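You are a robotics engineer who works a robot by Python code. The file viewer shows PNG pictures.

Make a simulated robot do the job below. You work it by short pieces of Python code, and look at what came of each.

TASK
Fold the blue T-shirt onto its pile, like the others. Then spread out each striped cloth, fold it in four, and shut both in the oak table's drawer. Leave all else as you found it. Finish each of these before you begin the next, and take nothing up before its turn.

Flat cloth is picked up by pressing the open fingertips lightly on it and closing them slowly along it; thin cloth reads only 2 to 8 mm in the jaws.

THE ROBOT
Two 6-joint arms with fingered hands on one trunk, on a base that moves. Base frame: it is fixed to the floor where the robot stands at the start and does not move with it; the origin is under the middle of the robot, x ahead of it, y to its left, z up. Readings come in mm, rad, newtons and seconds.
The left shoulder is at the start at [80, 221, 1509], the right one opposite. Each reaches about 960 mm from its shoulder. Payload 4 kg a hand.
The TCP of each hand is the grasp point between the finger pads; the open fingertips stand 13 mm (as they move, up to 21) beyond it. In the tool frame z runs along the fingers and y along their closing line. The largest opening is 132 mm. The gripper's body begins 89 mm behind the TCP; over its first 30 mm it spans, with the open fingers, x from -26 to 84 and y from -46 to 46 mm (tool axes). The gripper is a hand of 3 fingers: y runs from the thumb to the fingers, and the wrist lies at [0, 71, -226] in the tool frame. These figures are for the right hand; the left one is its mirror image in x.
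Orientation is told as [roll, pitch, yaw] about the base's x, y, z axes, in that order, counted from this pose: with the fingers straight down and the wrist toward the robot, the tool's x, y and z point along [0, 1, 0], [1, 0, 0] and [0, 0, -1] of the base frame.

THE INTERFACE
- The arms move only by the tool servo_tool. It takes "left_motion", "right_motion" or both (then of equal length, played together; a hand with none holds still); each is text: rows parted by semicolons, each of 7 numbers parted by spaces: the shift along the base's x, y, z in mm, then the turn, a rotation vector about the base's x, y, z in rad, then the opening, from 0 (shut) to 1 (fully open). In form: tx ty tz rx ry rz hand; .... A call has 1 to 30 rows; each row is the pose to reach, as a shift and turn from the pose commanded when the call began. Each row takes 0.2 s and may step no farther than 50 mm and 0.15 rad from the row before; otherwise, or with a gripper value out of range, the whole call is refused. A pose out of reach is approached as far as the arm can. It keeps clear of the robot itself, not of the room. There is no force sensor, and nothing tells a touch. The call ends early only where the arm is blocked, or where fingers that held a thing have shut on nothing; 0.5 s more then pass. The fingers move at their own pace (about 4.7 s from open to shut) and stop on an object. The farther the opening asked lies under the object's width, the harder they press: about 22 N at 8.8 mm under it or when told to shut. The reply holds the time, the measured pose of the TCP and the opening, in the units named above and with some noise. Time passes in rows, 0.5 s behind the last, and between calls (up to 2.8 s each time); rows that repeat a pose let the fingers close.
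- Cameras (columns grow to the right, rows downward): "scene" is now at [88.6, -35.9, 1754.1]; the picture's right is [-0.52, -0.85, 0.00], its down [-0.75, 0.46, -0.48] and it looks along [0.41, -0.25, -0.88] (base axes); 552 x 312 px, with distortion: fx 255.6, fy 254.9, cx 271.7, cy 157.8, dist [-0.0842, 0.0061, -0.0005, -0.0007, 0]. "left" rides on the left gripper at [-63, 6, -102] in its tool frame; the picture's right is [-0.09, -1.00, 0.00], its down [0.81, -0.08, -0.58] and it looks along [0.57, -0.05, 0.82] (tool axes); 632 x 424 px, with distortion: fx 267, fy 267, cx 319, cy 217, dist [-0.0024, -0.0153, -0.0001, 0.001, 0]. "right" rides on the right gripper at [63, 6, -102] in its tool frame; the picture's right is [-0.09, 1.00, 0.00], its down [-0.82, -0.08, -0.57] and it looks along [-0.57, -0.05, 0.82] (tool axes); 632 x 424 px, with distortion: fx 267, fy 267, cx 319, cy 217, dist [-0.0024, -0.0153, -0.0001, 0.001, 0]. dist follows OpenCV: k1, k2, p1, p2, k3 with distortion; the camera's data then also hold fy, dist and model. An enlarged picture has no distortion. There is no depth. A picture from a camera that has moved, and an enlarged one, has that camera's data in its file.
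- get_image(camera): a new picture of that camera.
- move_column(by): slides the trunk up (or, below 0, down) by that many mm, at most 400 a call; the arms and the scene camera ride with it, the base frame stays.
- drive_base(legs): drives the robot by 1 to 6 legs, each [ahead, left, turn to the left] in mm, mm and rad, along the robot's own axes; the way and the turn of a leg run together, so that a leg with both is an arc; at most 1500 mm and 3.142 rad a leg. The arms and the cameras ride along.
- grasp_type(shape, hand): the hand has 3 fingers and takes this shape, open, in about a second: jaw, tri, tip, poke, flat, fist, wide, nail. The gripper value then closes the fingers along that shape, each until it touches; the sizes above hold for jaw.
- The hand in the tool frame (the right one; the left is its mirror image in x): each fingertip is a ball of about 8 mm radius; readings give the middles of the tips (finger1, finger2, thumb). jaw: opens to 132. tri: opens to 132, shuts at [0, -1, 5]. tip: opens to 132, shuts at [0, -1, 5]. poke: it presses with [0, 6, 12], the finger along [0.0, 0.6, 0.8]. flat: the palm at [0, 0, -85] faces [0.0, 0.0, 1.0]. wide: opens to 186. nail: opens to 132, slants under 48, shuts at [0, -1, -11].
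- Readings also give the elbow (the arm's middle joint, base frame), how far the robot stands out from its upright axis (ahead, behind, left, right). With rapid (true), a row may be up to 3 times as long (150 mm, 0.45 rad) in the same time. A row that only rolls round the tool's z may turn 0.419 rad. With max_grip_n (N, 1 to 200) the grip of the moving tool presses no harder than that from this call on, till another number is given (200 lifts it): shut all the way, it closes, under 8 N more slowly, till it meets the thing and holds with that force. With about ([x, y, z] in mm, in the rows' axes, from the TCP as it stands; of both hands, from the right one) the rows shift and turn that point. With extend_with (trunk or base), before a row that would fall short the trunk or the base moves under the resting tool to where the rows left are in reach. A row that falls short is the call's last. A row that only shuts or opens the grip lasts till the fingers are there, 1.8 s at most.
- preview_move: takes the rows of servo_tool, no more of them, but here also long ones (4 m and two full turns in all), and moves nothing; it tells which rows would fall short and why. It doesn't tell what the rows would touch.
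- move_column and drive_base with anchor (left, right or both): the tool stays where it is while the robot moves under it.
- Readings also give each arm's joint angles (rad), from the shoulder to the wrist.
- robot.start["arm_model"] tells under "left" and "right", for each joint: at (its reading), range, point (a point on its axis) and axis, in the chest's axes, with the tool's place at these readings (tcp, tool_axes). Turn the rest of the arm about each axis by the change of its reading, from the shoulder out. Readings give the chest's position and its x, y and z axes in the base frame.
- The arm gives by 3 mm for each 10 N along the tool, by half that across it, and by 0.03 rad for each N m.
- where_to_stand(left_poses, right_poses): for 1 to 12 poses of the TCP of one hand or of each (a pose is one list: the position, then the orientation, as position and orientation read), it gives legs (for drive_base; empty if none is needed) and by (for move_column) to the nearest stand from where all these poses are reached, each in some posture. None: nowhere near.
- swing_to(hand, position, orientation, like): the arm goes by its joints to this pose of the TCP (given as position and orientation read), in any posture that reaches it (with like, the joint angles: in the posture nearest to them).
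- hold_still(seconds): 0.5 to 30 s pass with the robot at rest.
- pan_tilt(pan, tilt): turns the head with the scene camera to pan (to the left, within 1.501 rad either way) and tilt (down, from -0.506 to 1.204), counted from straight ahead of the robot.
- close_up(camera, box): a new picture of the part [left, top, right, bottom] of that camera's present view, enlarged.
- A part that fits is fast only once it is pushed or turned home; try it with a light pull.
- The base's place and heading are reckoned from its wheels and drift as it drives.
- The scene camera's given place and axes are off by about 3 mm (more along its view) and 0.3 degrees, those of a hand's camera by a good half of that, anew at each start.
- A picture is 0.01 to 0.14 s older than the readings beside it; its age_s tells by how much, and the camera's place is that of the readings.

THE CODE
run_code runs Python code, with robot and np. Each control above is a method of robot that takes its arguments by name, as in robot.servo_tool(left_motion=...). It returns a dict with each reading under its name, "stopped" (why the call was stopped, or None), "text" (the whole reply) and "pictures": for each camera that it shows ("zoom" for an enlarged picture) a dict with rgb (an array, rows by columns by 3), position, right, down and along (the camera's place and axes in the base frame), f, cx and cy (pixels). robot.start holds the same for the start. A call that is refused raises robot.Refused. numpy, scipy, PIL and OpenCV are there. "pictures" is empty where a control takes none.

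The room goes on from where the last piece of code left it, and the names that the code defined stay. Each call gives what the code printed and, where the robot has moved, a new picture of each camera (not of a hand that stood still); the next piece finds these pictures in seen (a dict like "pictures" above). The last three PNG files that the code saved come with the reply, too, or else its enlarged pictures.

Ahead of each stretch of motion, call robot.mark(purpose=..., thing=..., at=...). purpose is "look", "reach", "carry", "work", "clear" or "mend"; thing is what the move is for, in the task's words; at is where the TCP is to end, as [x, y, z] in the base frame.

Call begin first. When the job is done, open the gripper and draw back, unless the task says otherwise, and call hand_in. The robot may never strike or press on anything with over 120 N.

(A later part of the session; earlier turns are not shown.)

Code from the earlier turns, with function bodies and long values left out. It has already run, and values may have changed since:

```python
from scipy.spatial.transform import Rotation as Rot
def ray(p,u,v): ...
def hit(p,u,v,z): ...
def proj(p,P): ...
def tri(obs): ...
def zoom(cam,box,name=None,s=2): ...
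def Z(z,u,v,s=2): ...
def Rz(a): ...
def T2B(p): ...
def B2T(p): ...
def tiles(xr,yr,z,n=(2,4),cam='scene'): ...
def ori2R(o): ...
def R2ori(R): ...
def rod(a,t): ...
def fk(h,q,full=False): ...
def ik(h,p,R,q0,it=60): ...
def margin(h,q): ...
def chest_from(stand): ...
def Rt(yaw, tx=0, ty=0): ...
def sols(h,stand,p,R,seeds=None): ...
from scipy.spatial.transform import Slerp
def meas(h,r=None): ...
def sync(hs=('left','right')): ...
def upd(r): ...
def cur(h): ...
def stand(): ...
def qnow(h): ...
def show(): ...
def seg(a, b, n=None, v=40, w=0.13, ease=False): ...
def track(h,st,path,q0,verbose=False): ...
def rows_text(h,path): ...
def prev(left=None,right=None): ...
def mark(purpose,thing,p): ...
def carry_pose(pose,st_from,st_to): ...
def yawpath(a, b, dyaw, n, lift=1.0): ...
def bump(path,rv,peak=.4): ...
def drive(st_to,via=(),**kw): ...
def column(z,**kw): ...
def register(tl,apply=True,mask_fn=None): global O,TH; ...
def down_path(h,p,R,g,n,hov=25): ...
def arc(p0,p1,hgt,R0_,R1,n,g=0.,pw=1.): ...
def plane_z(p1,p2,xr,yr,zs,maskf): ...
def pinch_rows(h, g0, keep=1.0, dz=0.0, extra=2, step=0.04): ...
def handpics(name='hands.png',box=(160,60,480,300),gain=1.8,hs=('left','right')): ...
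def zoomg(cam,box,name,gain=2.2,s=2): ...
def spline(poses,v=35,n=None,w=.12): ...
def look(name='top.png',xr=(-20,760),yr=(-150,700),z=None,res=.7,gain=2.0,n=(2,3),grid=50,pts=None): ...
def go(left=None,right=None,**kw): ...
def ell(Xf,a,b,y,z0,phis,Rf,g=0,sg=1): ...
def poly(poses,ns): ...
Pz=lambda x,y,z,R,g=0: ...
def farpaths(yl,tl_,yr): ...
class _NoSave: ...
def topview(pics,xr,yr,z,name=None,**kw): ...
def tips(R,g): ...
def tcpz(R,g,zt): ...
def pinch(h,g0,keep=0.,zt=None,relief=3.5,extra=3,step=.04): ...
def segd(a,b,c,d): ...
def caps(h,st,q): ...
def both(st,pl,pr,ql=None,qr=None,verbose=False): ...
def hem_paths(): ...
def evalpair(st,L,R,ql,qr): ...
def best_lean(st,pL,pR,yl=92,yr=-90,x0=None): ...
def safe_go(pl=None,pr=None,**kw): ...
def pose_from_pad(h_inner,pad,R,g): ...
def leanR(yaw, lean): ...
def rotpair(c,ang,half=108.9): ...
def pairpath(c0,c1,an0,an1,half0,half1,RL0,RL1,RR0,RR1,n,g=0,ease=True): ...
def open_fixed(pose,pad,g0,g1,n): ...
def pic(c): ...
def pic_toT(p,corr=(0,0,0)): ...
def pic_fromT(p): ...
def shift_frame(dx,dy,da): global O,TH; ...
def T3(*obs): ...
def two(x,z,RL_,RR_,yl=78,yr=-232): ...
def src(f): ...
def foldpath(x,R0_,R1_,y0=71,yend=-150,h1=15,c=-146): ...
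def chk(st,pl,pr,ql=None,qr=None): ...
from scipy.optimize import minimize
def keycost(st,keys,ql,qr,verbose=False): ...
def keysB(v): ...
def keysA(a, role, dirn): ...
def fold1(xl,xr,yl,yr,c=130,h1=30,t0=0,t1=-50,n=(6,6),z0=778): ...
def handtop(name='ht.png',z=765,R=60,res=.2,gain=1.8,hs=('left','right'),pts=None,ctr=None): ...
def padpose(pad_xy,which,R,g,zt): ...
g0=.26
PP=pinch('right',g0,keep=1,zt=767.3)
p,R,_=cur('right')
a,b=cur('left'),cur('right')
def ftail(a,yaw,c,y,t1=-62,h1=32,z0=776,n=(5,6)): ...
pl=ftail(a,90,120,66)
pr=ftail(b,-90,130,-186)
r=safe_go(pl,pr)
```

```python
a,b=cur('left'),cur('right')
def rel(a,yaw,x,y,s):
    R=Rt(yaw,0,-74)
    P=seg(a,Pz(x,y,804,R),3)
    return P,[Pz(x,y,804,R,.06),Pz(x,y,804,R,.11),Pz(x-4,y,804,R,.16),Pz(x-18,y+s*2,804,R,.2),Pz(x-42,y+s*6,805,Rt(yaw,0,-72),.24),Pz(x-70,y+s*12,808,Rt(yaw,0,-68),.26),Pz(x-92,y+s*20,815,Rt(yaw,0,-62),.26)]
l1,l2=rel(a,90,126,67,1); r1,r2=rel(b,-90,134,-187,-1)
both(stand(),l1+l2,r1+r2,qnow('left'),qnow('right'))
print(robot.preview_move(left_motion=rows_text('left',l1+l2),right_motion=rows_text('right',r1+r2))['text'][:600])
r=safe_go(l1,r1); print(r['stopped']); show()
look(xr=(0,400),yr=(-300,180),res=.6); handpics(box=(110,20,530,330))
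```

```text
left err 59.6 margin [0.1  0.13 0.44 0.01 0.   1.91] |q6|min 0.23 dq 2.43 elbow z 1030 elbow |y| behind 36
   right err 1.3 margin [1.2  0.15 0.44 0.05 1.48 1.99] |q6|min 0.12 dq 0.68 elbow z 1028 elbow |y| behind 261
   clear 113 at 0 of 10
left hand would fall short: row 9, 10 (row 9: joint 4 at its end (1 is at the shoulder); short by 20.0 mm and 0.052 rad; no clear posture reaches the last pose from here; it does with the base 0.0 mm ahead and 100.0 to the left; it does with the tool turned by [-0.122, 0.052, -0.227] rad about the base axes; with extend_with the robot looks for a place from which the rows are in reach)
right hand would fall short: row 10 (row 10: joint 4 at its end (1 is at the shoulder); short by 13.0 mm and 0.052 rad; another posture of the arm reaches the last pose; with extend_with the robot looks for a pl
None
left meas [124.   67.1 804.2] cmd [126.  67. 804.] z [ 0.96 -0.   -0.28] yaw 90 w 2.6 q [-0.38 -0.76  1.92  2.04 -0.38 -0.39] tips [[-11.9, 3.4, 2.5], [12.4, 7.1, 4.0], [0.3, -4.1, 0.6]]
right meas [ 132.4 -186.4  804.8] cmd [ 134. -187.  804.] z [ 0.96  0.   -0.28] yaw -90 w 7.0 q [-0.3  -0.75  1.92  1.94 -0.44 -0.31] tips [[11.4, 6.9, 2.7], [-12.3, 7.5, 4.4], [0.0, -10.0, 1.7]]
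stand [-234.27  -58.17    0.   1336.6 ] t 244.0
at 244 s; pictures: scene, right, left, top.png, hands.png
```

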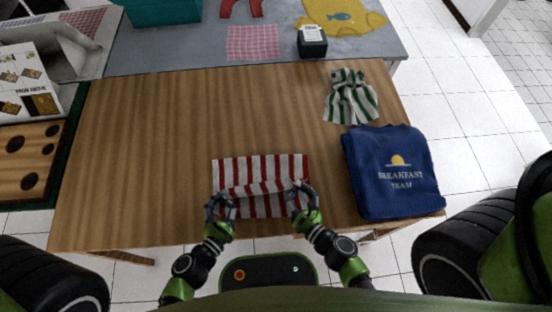

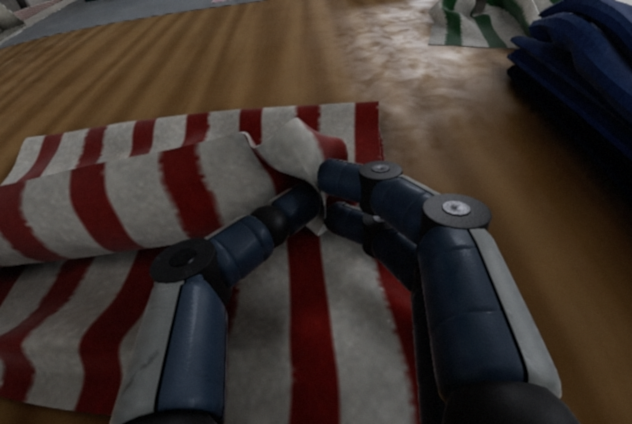

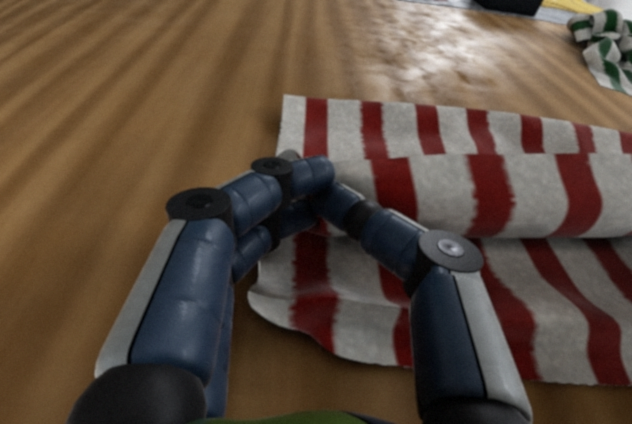

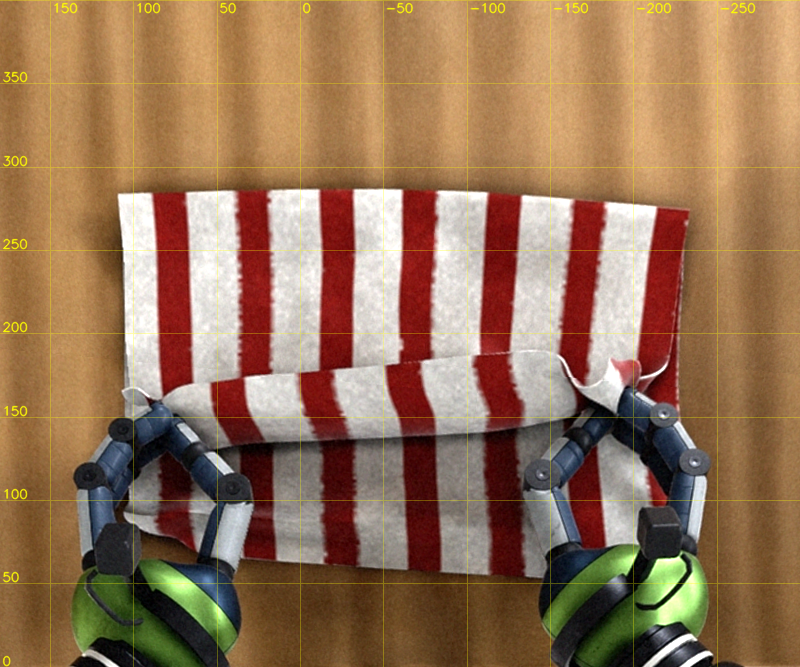

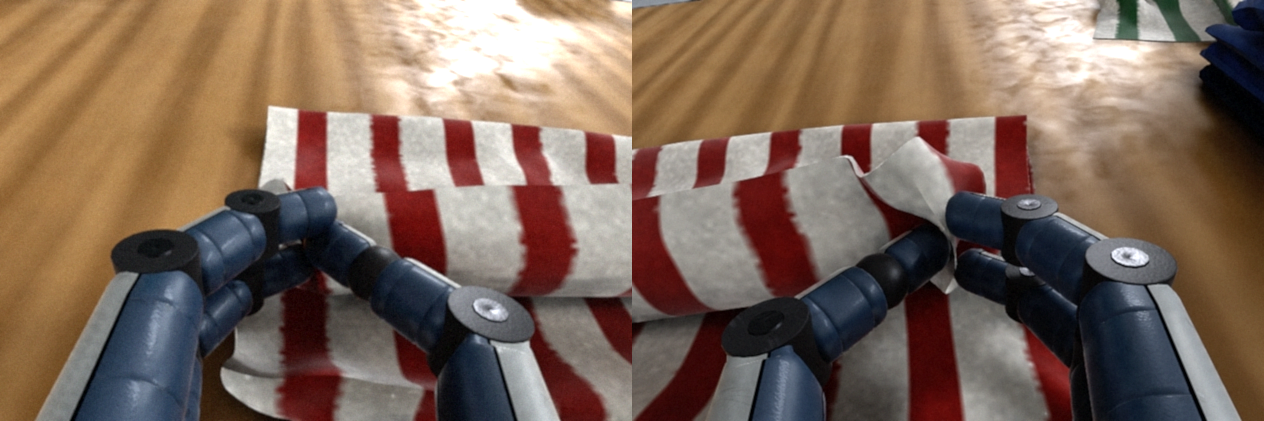

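```python
def rel2(yaw,x,y,s):
    R=Rt(yaw,0,-74)
    return [Pz(x,y,804,R,.06),Pz(x,y,804,R,.11),Pz(x-4,y,804,Rt(yaw,0,-73),.16),Pz(x-20,y+s*2,804,Rt(yaw,0,-68),.2),Pz(x-42,y+s*6,805,Rt(yaw,0,-61),.24),Pz(x-64,y+s*14,808,Rt(yaw,0,-54),.26),Pz(x-80,y+s*32,818,Rt(yaw,0,-47),.26),Pz(x-84,y+s*58,836,Rt(yaw,0,-40),.26)]
l2=rel2(90,126,67,1); r2=rel2(-90,134,-187,-1)
both(stand(),l2,r2,qnow('left'),qnow('right'))
mark('clear','red striped cloth',l2[-1][0])
r=safe_go(l2,r2); 
if r: print(r['stopped']); show()
look(xr=(0,400),yr=(-300,180),res=.5); handpics(box=(60,0,580,360))
```

```text
left err 0.0 margin [1.35 0.2  0.17 0.81 0.6  2.31] |q6|min 0.31 dq 0.49 elbow z 1036 elbow |y| behind 86
   right err 0.0 margin [1.29 0.22 0.18 0.95 0.55 2.35] |q6|min 0.43 dq 0.44 elbow z 1035 elbow |y| behind 75
   clear 42 at 7 of 8
NOT RUN: left hand would fall short: row 8 (row 8: the arm would meet the robot's body; short by 33.0 mm and 0.122 rad; no clear posture reaches the last pose from here; it does with the base 0.0 mm ahead and 100.0 to the left; it does with the tool turned by [0.192, 0.122, 0.122] rad about the base axes; with extend_with the robot looks for a place from which the rows are in reach)
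right hand would fall short: row 7, 8 (row 7: the arm would meet the robot's body; short by 6.0 mm and 0.035 rad; no clear posture reaches the last pose from here; it does with the base -71.0 mm ahead and -71.0 to the left; it does with the tool turned by [-0.192, -0.122, -0.122] rad about the base axes; with extend_with the robot looks for a place from which the rows are in reach)
left fingertips at the last pose, as now bent (base frame): [[776.0, 63.0, 841.0], [761.0, 74.0, 825.0], [763.0, 61.0, 835.0]]
right finge
at 244 s; pictures: scene, top.png, hands.png
```

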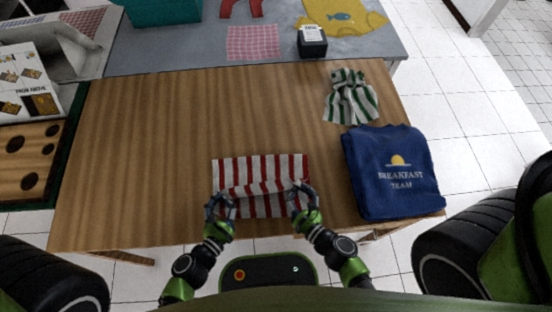

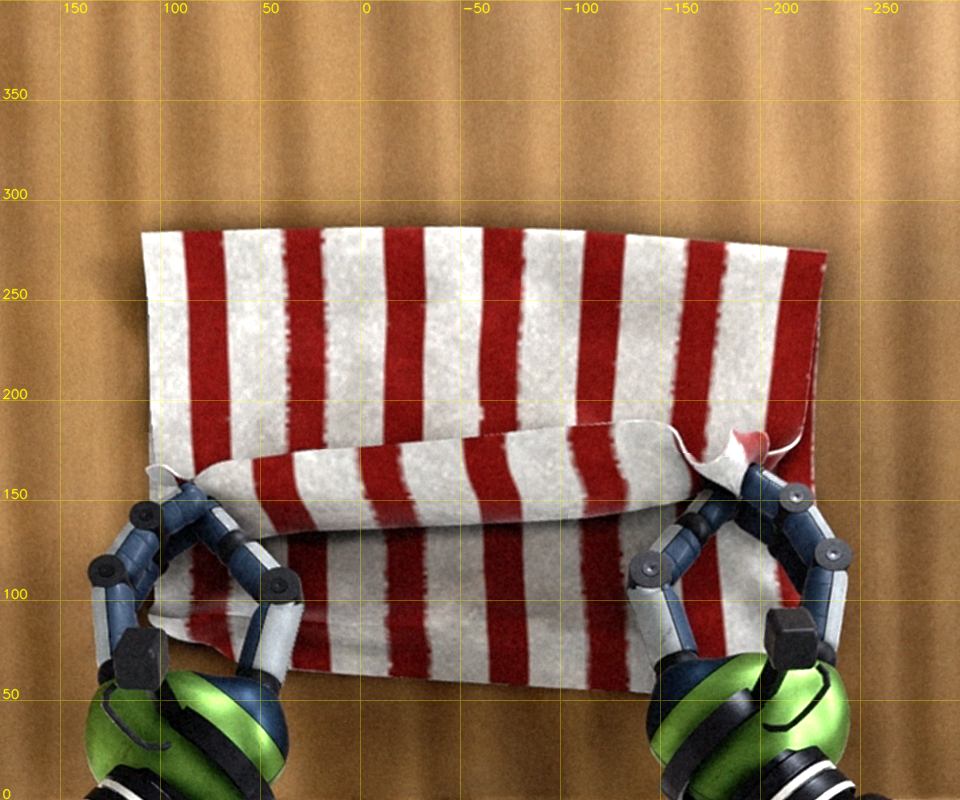

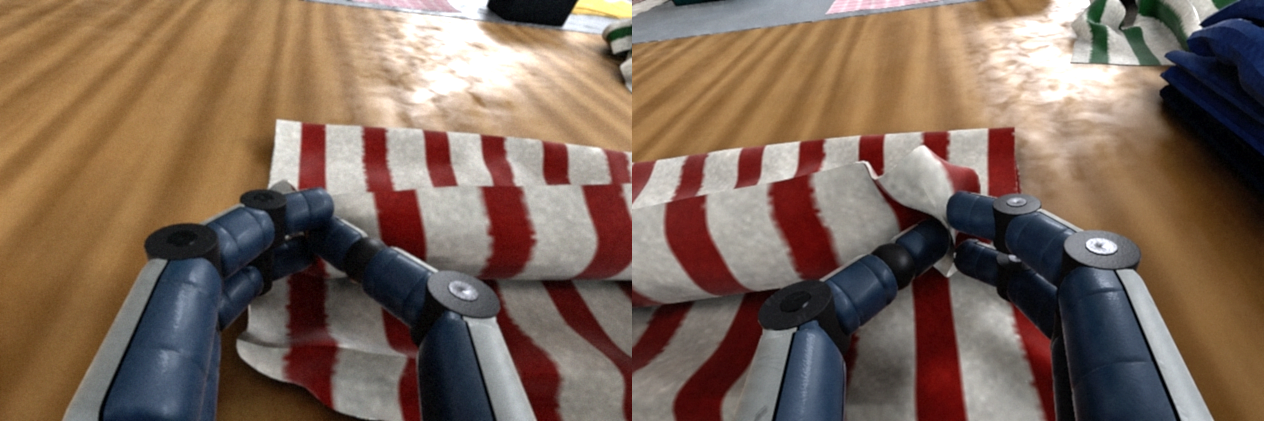

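```python
def rel2(yaw,x,y,s):
    R=Rt(yaw,0,-74)
    return [Pz(x,y,804,R,.06),Pz(x,y,804,R,.11),Pz(x-4,y,804,Rt(yaw,0,-72),.16),Pz(x-20,y,804,Rt(yaw,0,-66),.2),Pz(x-40,y,805,Rt(yaw,0,-58),.24),Pz(x-58,y,807,Rt(yaw,0,-50),.26),Pz(x-68,y,815,Rt(yaw,0,-42),.26),Pz(x-68,y,832,Rt(yaw,0,-34),.26)]
l2=rel2(90,126,67,1); r2=rel2(-90,134,-187,-1)
both(stand(),l2,r2,qnow('left'),qnow('right'))
mark('clear','red striped cloth',l2[-1][0])
r=safe_go(l2,r2); 
if r: print(r['stopped']); show()
look(xr=(0,400),yr=(-300,180),res=.5); handpics(box=(60,0,580,360))
```

```text
left err 0.0 margin [1.39 0.27 0.16 0.81 1.06 1.58] |q6|min 0.29 dq 0.61 elbow z 1036 elbow |y| behind 294
   right err 0.0 margin [1.54 0.28 0.17 0.95 1.   1.66] |q6|min 0.42 dq 0.45 elbow z 1035 elbow |y| behind 268
   clear 114 at 2 of 8
None
left meas [ 57.7  67.7 831.3] cmd [ 58.  67. 832.] z [ 0.56  0.   -0.83] yaw 90 w 32.2 q [-0.28 -0.83  2.4   0.67 -0.94  1.41] tips [[-12.5, 25.6, 6.4], [12.7, 24.7, 4.2], [-0.4, -26.9, 4.9]]
right meas [  65.8 -186.9  831.1] cmd [  66. -187.  832.] z [ 0.56  0.   -0.83] yaw -90 w 32.6 q [-0.21 -0.82  2.4   0.7  -0.98  1.35] tips [[11.7, 24.6, 6.1], [-11.6, 25.0, 4.7], [-0.2, -26.5, 5.2]]
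stand [-234.44  -58.02    0.   1336.6 ] t 247.7
at 248 s; pictures: scene, right, left, top.png, hands.png
```

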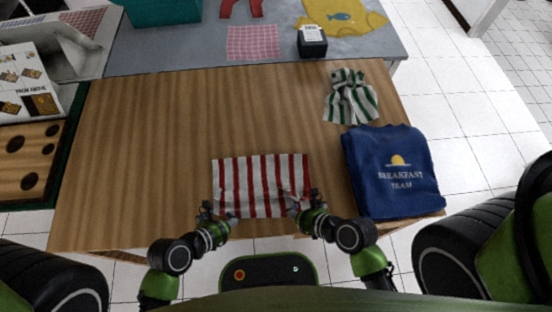

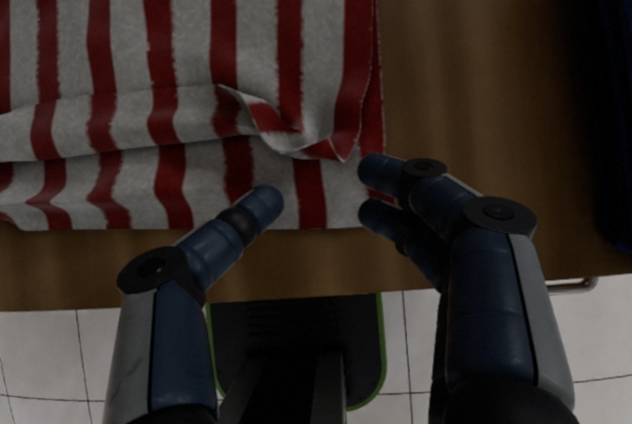

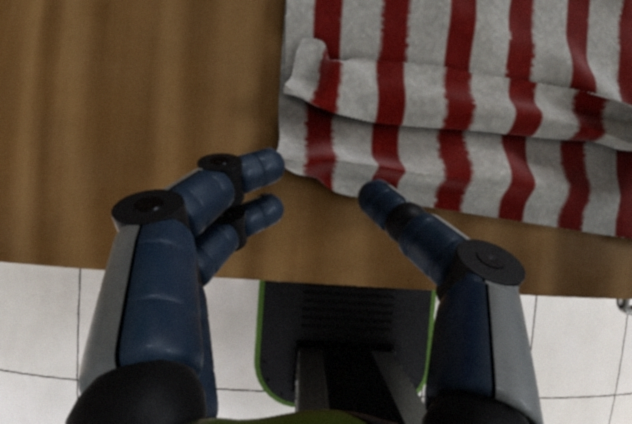

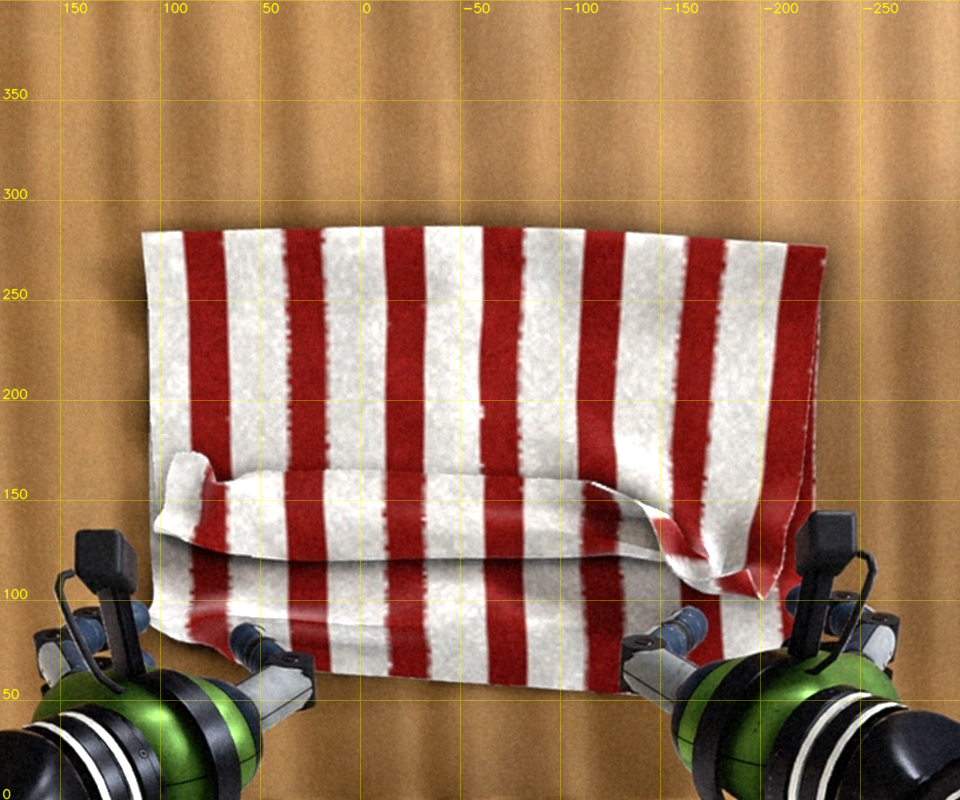

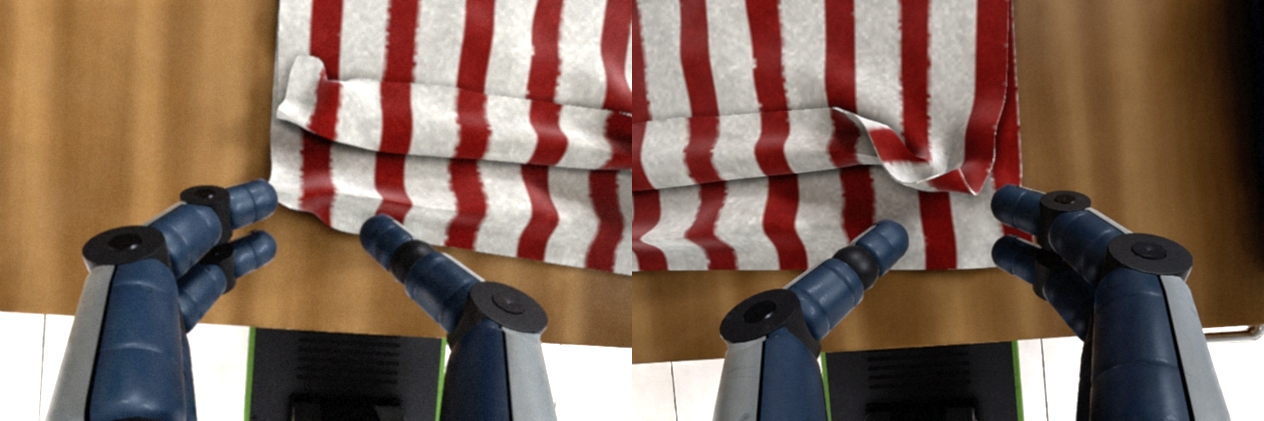

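```python
zl_=zoomg('left',(260,20,632,250),'a.png',gain=2.0)
zr_=zoomg('right',(30,30,402,260),'b.png',gain=2.0)
zs_=zoomg('scene',(200,145,330,230),'c.png',gain=1.6)
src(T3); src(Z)
```

```text
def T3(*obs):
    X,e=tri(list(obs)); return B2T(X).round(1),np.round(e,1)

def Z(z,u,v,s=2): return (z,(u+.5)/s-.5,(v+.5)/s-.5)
at 248 s; pictures: a.png, b.png, c.png
```

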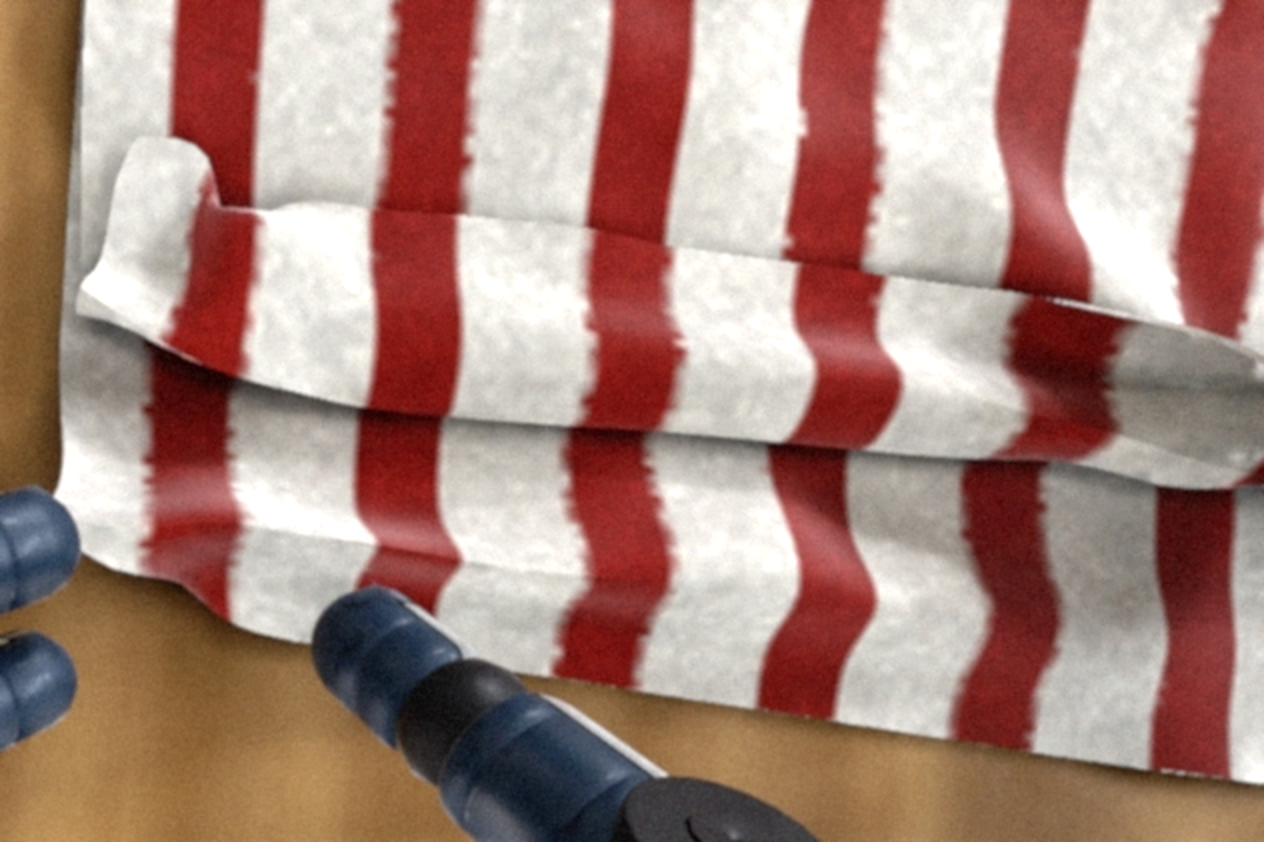

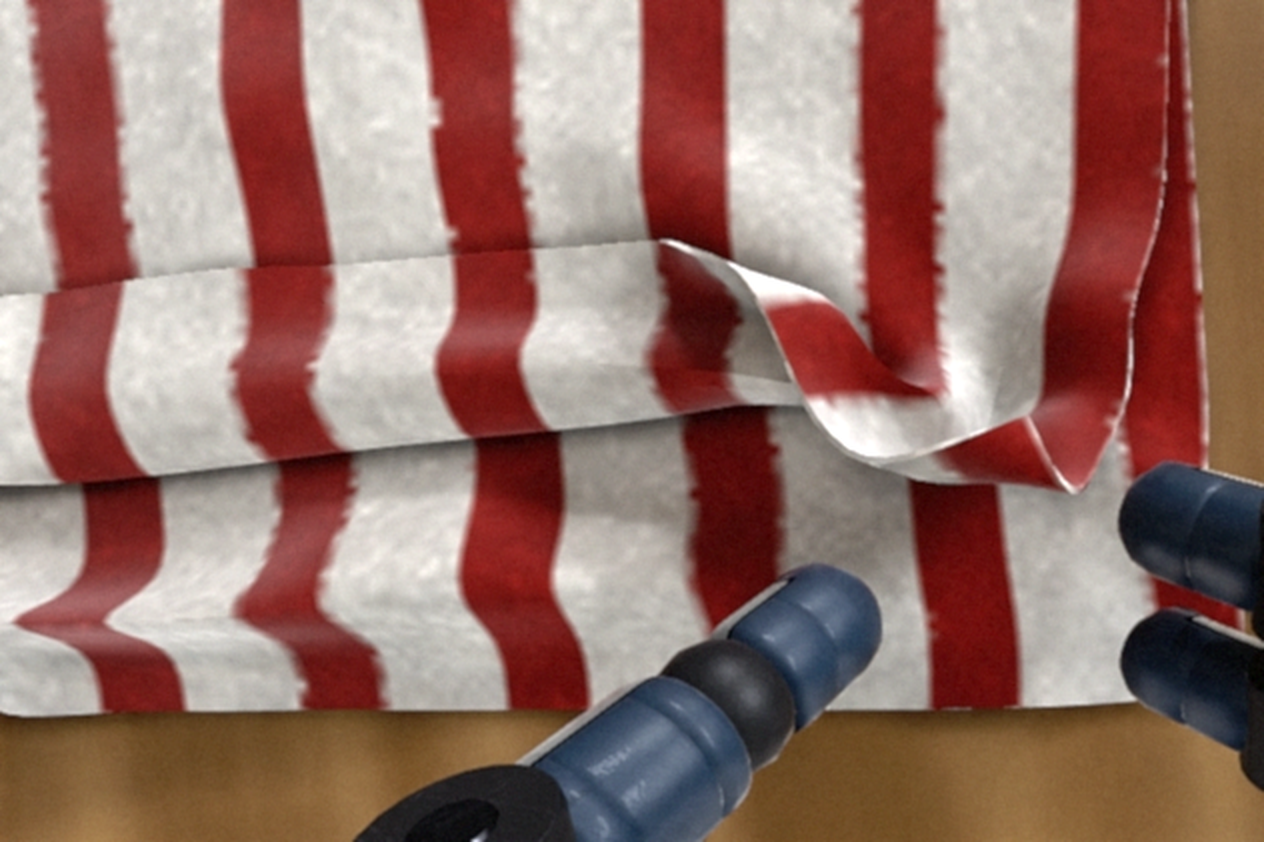

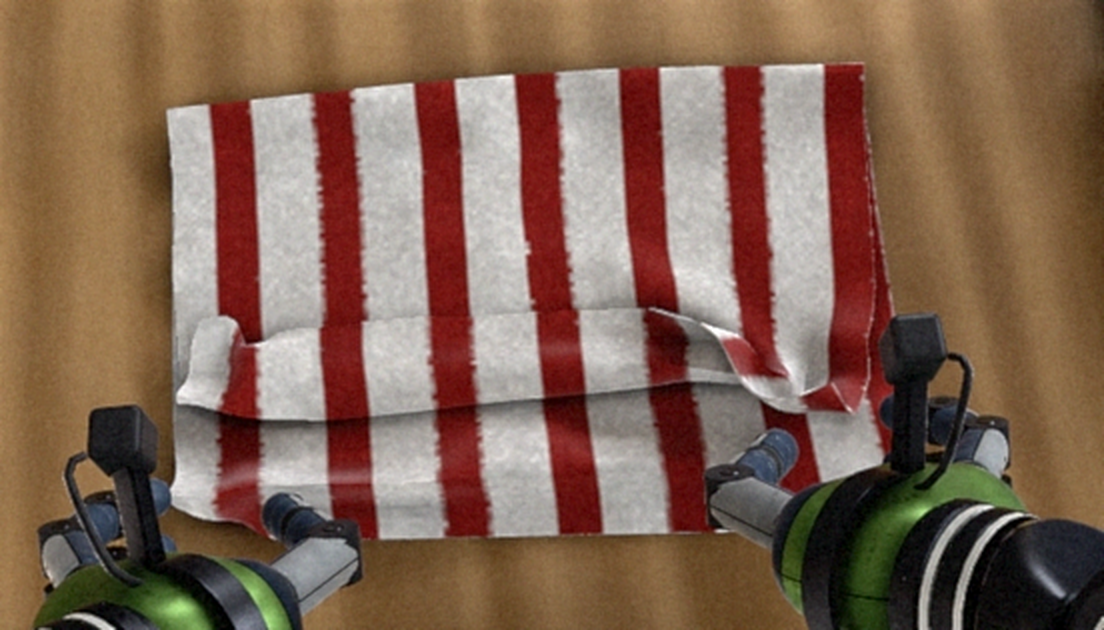

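```python
P={'s2 edge L':((375,208),(48,293)),'s2 edge R':((458,214),(124,281)),'s3 edge L':((593,230),(247,268)),'s3 edge R':((668,245),(330,264)),'s4 edge L':((800,263),(455,255)),'s4 edge R':((880,274),(532,249)),'s5 edge L':((1030,296),(660,240)),'s5 edge R':((1135,320),(735,263)),
's3 top R':((682,345),(316,372)),'s4 top R':((902,378),(520,365)),'s4 top L':((815,370),(437,358)),'s4 loop':((868,445),(550,430)),'s2 ridge':((462,560),(107,622)),'s3 ridge':((668,580),(320,615)),'s4 ridge':((876,600),(555,575)),'s4 hem':((835,717),(588,708)),'s3 hem':((635,686),(383,708)),'s4 mark':((802,125),(436,112))}
for k,(a,b) in P.items(): print(k,T3(Z(zl_,*a),Z(zr_,*b)))
print('left corner',T3(Z(zl_,135,140),Z(zs_,198,320)), T3(Z(zl_,80,305),Z(zs_,178,400)), T3(Z(zl_,205,160),Z(zs_,237,322)))
print('right',T3(Z(zr_,1077,490),Z(zs_,853,412)),T3(Z(zr_,1030,417),Z(zs_,830,385)),T3(Z(zr_,765,308),Z(zs_,724,340)),T3(Z(zr_,800,393),Z(zs_,740,378)),T3(Z(zr_,940,450),Z(zs_,805,397)))
```

```text
s2 edge L (array([162.7,  30.2, 763.2]), array([0.3, 0.3]))
s2 edge R (array([163.5,  11.3, 763.1]), array([0.2, 0.2]))
s3 edge L (array([162.9, -19.5, 763.9]), array([0.1, 0.1]))
s3 edge R (array([162.4, -38. , 762.4]), array([0., 0.]))
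s4 edge L (array([160.7, -68.5, 763.7]), array([0.1, 0.1]))
s4 edge R (array([159.7, -87. , 764.7]), array([0.1, 0.1]))
s5 edge L (array([ 155.8, -118.2,  769.7]), array([0.1, 0.1]))
s5 edge R (array([ 147.9, -135.8,  775.7]), array([1.3, 1.3]))
s3 top R (array([136. , -38.6, 770. ]), array([0.7, 0.7]))
s4 top R (array([132. , -86.7, 773.1]), array([0.9, 0.9]))
s4 top L (array([134.1, -68.2, 771.9]), array([0.7, 0.7]))
s4 loop (array([120. , -87.5, 764.9]), array([0.7, 0.7]))
s2 ridge (array([ 84.1,   8.6, 776. ]), array([0.4, 0.4]))
s3 ridge (array([ 83. , -37.7, 773.8]), array([1.4, 1.4]))
s4 ridge (array([ 85.6, -88.8, 769.7]), array([0.8, 0.8]))
s4 hem (array([ 57.5, -88.9, 761.3]), array([0.7, 0.7]))
s3 hem (array([ 61.1, -40.1, 761.1]), array([0.6, 0.6]))
s4 mark (array([192.7, -66.8, 763. ]), array([0.4, 0.4]))
left corner (array([166.1,  87.5, 777.2]), array([4.6, 4.6])) (array([118.4,  91.3, 808. ]), array([3.6, 3.6])) (array([164.1,  71.5, 776. ]), array([3.3, 3.3]))
right (array([  95. , -200.5,  779.3]), array([2.7, 2.7])) (array([ 115.4, -193.9,  758.5]), array([1.4, 1.4])) (array([ 132.5, -144.9,  786.8]), array([0.6, 0.6])) (array([ 115.3, -150. ,  785.7]), array([0., 0.])) (array([ 101.1, -176.8,  791.9]), array([0.8, 0.8]))
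at 248 s; pictures: none, as the robot has not moved
```

```python
gb=.31; RLb,RRb=Rt(90,.9,0),Rt(-90,-.9,0)
zb=tcpz(RLb,gb,775.3); print(zb)
yl,yr=19,-124
mark('mend','red striped cloth',(120,yl,zb))
def brush_in(h,R,y):
    a=cur(h)
    return spline([a,Pz(125,(a[0][1]+y)/2,832,Slerp([0,1],Rot.from_matrix([a[1],R]))(.55).as_matrix(),gb),Pz(185,y,812,R,gb),Pz(192,y,790,R,gb),Pz(182,y,zb,R,gb)],n=9)+seg(Pz(182,y,zb,R,gb),Pz(128,y,zb,R,gb),6)
pl=brush_in('left',RLb,yl); pr=brush_in('right',RRb,yr)
both(stand(),pl,pr,qnow('left'),qnow('right'))
r=safe_go(pl,pr)
if r: print(r['stopped']); show()
look(xr=(0,400),yr=(-300,180),res=.5); handpics(box=(60,0,580,424))
```

```text
779.862231761181
   left err 0.0 margin [1.59 0.43 0.17 2.2  0.33 1.05] |q6|min 1.1 dq 0.14 elbow z 960 elbow |y| behind 258
   right err 0.0 margin [1.58 0.44 0.17 2.2  0.34 1.04] |q6|min 1.13 dq 0.12 elbow z 960 elbow |y| behind 253
   clear 2 at 7 of 15
None
left meas [127.7  19.9 778.8] cmd [128.   19.  779.9] z [ 0.    0.02 -1.  ] yaw 90 w 38.1 q [-0.27 -0.23  2.04  0.65 -1.59  1.92] tips [[-12.8, 27.5, 5.9], [11.7, 27.3, 5.4], [0.3, -28.5, 4.8]]
right meas [ 127.7 -123.6  778.9] cmd [ 128.  -124.   779.9] z [-0.   -0.01 -1.  ] yaw -90 w 38.5 q [-0.3  -0.23  2.04  0.65 -1.57  1.95] tips [[12.9, 27.5, 6.1], [-12.3, 28.2, 5.4], [-0.4, -28.5, 5.4]]
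stand [-232.34  -58.18    0.   1336.6 ] t 252.0
at 252 s; pictures: scene, right, left, top.png, hands.png
```

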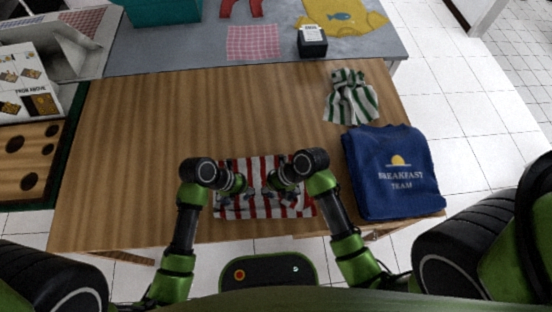

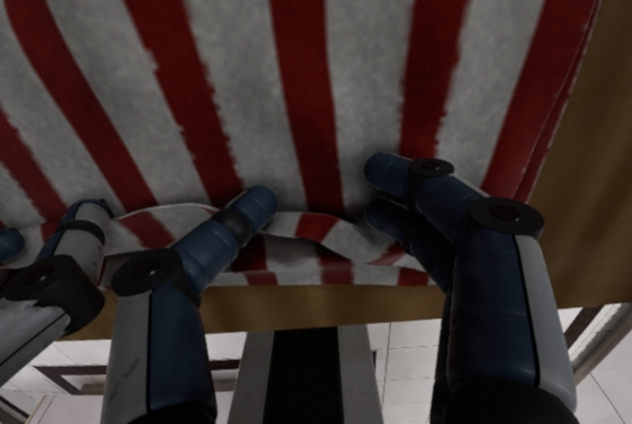

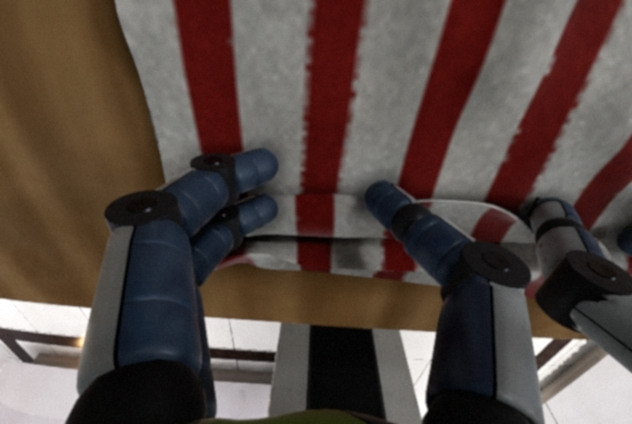

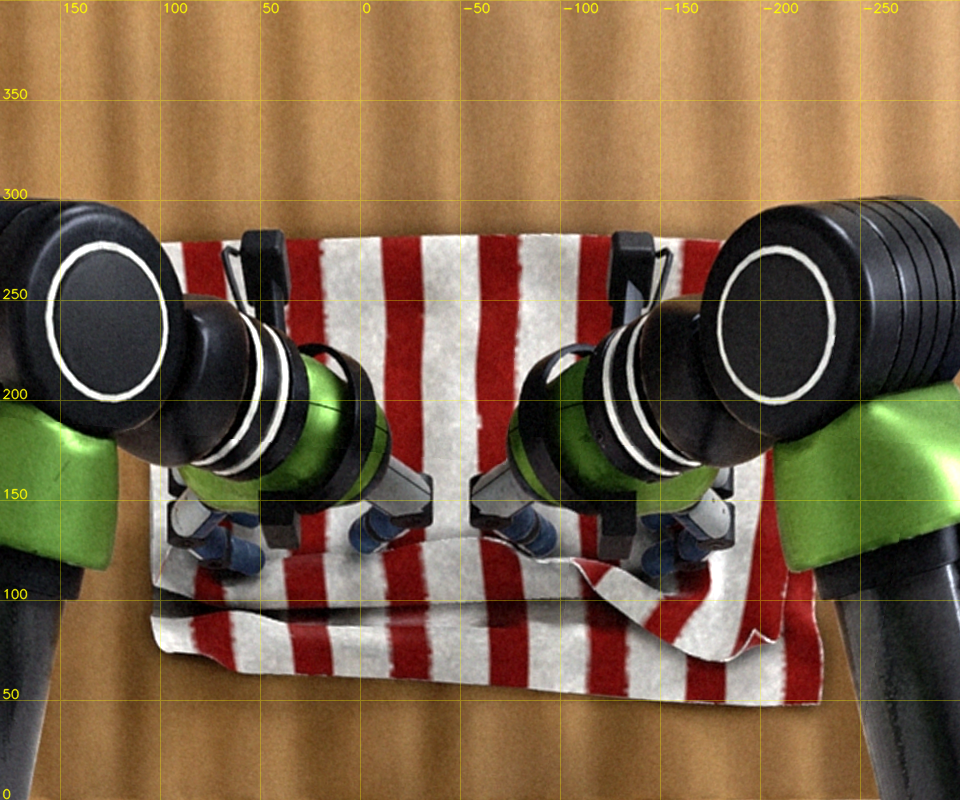

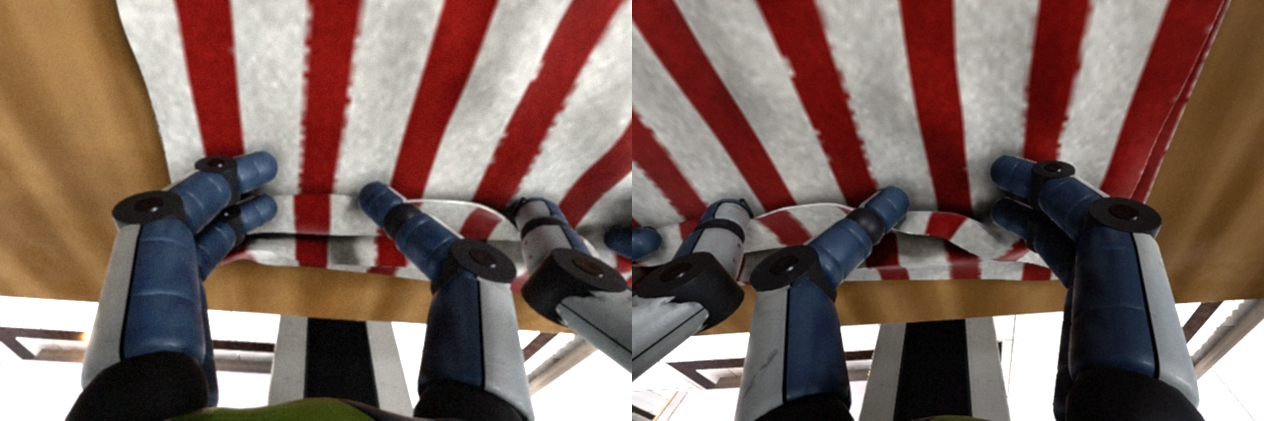

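```python
S=[(119,0),(110,1),(101,3),(92,6),(83,10),(74,16),(68,28),(68,48)]
pl=[Pz(x,yl+(4 if dz>20 else 0)+(10 if dz>40 else 0),zb+dz,RLb,gb) for x,dz in S]; pr=[Pz(x,yr,zb+dz,RRb,gb) for x,dz in S]
both(stand(),pl,pr,qnow('left'),qnow('right'))
r=safe_go(pl,pr)
if r: print(r['stopped']); show()
look(xr=(0,400),yr=(-300,180),res=.5); handpics(box=(60,0,580,424))
```

```text
left err 0.0 margin [1.53 0.77 0.27 2.21 0.33 1.  ] |q6|min 1.57 dq 0.07 elbow z 964 elbow |y| behind None
   right err 0.0 margin [1.5  0.78 0.28 2.22 0.38 0.93] |q6|min 1.55 dq 0.05 elbow z 964 elbow |y| behind None
   clear 2 at 0 of 8
None
left meas [ 66.6  33.8 827.7] cmd [ 68.   33.  827.9] z [ 0.    0.02 -1.  ] yaw 90 w 40.0 q [-0.28 -0.38  2.3   0.65 -1.67  2.  ] tips [[-12.8, 27.5, 5.9], [11.7, 27.3, 5.4], [-0.1, -28.4, 4.5]]
right meas [  66.7 -123.8  827.4] cmd [  68.  -124.   827.9] z [-0.   -0.01 -1.  ] yaw -90 w 38.5 q [-0.37 -0.36  2.29  0.63 -1.62  2.08] tips [[12.9, 27.5, 6.1], [-12.3, 28.2, 5.4], [-0.4, -28.5, 5.4]]
stand [-233.01  -58.11    0.   1336.6 ] t 254.4
at 255 s; pictures: scene, right, left, top.png, hands.png
```

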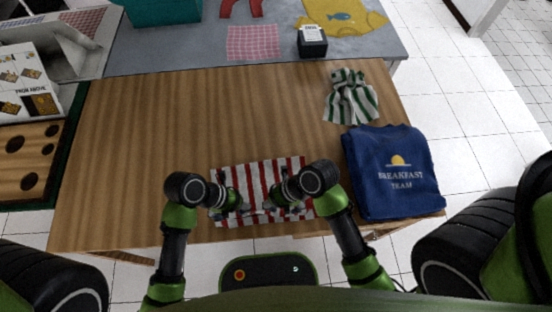

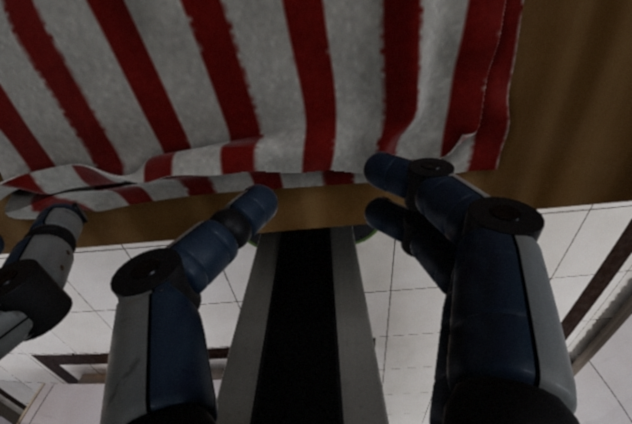

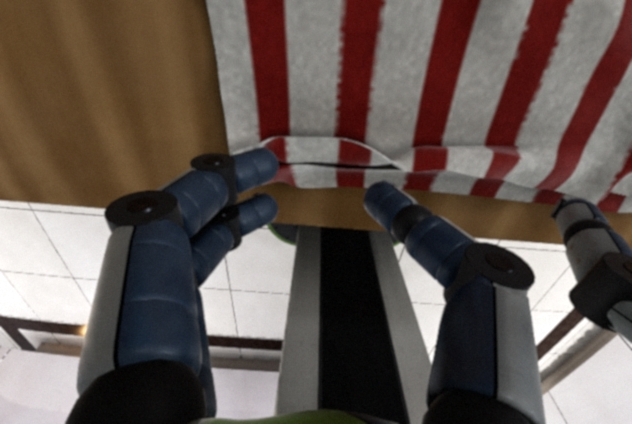

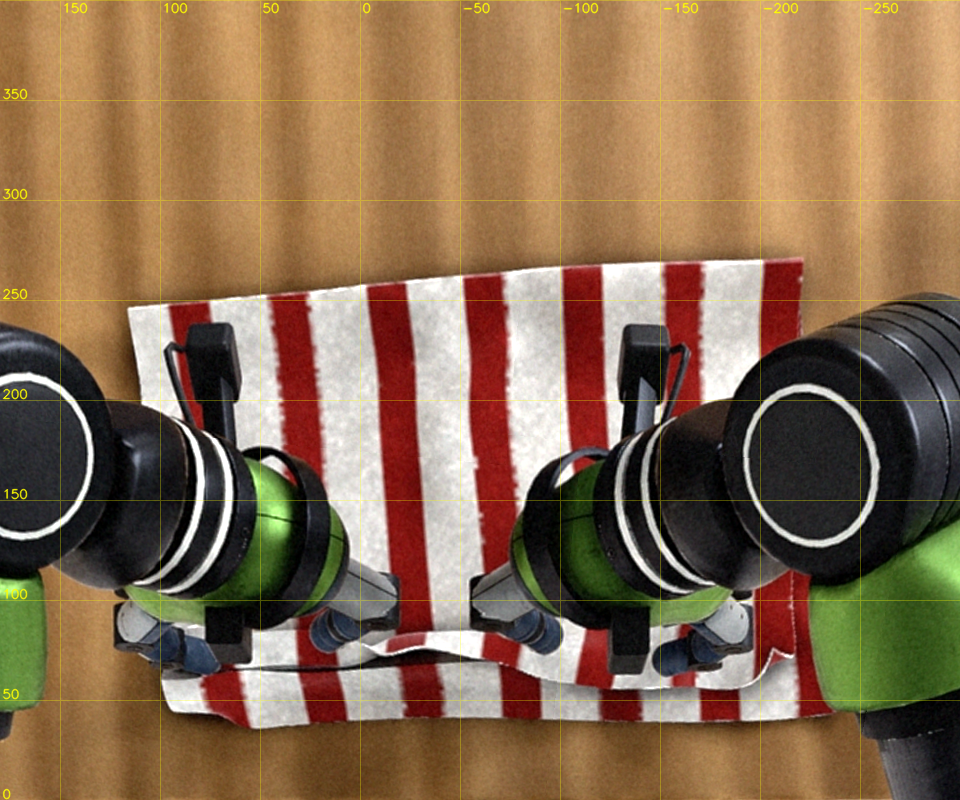

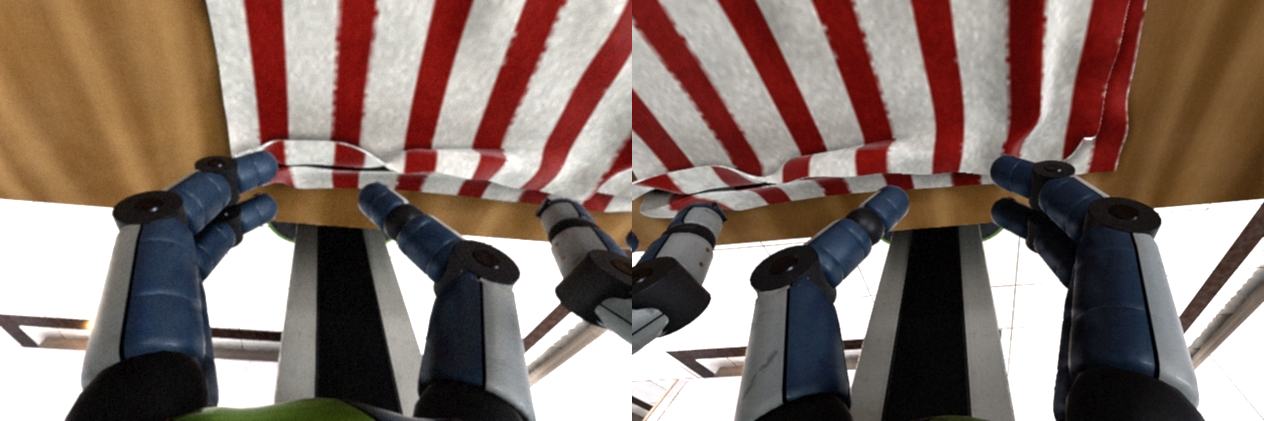

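```python
s0=stand(); ql0,qr0=qnow('left'),qnow('right')
def keys2(a):
    return [(Pz(248,-192,777,Rt(94+a[0],0,a[1])),Pz(84,-203,777,Rt(-86+a[2],0,a[3]))),
        (Pz(239,-80,885,Rt(94+a[0],-20+a[4],a[1]+a[7])),Pz(75,-92,885,Rt(-86+a[2],-20+a[5],a[3]+a[8]))),
        (Pz(229,45,800,Rt(94+a[0],-40+a[6],a[1]+a[7])),Pz(65,32,800,Rt(-86+a[2],-40+a[9],a[3]+a[8]))),
        (Pz(225,100,805,Rt(94+a[0],-35+a[6],a[1]+a[7])),Pz(60,88,805,Rt(-86+a[2],-35+a[9],a[3]+a[8])))]
def cost(v,verbose=False):
    st=(s0[0],s0[1],0,v[0]*10)
    return keycost(st,keys2(v[1:]),ql0,qr0,verbose)+(v[1:]**2).sum()/100+(v[2]**2+v[4]**2)/5+max(0,133-v[0])**2+max(0,v[0]-158)**2
r=minimize(cost,np.r_[148,np.zeros(10)],method='Powell',options=dict(xtol=.3,ftol=.005,maxfev=1200))
print(r.x.round(1),round(r.fun,1)); cost(r.x,True)
zoomg('left',(160,60,420,234),'a.png',gain=2.2); zoomg('right',(320,40,580,214),'b.png',gain=2.2)
```

```text
[150.    0.3   0.4  -0.2  -0.3  -0.4   0.4  -3.5   0.4   0.2  17.2] 3.3
  cl 29 m 0.25 e 0.0 [-0.62  0.44  0.7   0.75 -0.81  1.83] [-0.02 -0.31  1.6   0.71 -1.39  1.35]
  cl 29 m 0.54 e 0.0 [-0.25  0.07  1.44  1.05 -1.29  1.71] [-0.69 -0.21  1.87  0.3  -1.47  2.21]
  cl 40 m 0.2 e 0.0 [ 0.23  0.28  0.65  1.37 -1.65  0.97] [-0.98  0.09  1.32  0.22 -1.18  2.43]
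  cl 28 m 0.29 e 0.0 [ 0.34  0.24  0.8   1.24 -1.71  1.04] [-1.03  0.16  1.24  0.26 -1.1   2.46]
at 255 s; pictures: a.png, b.png
```

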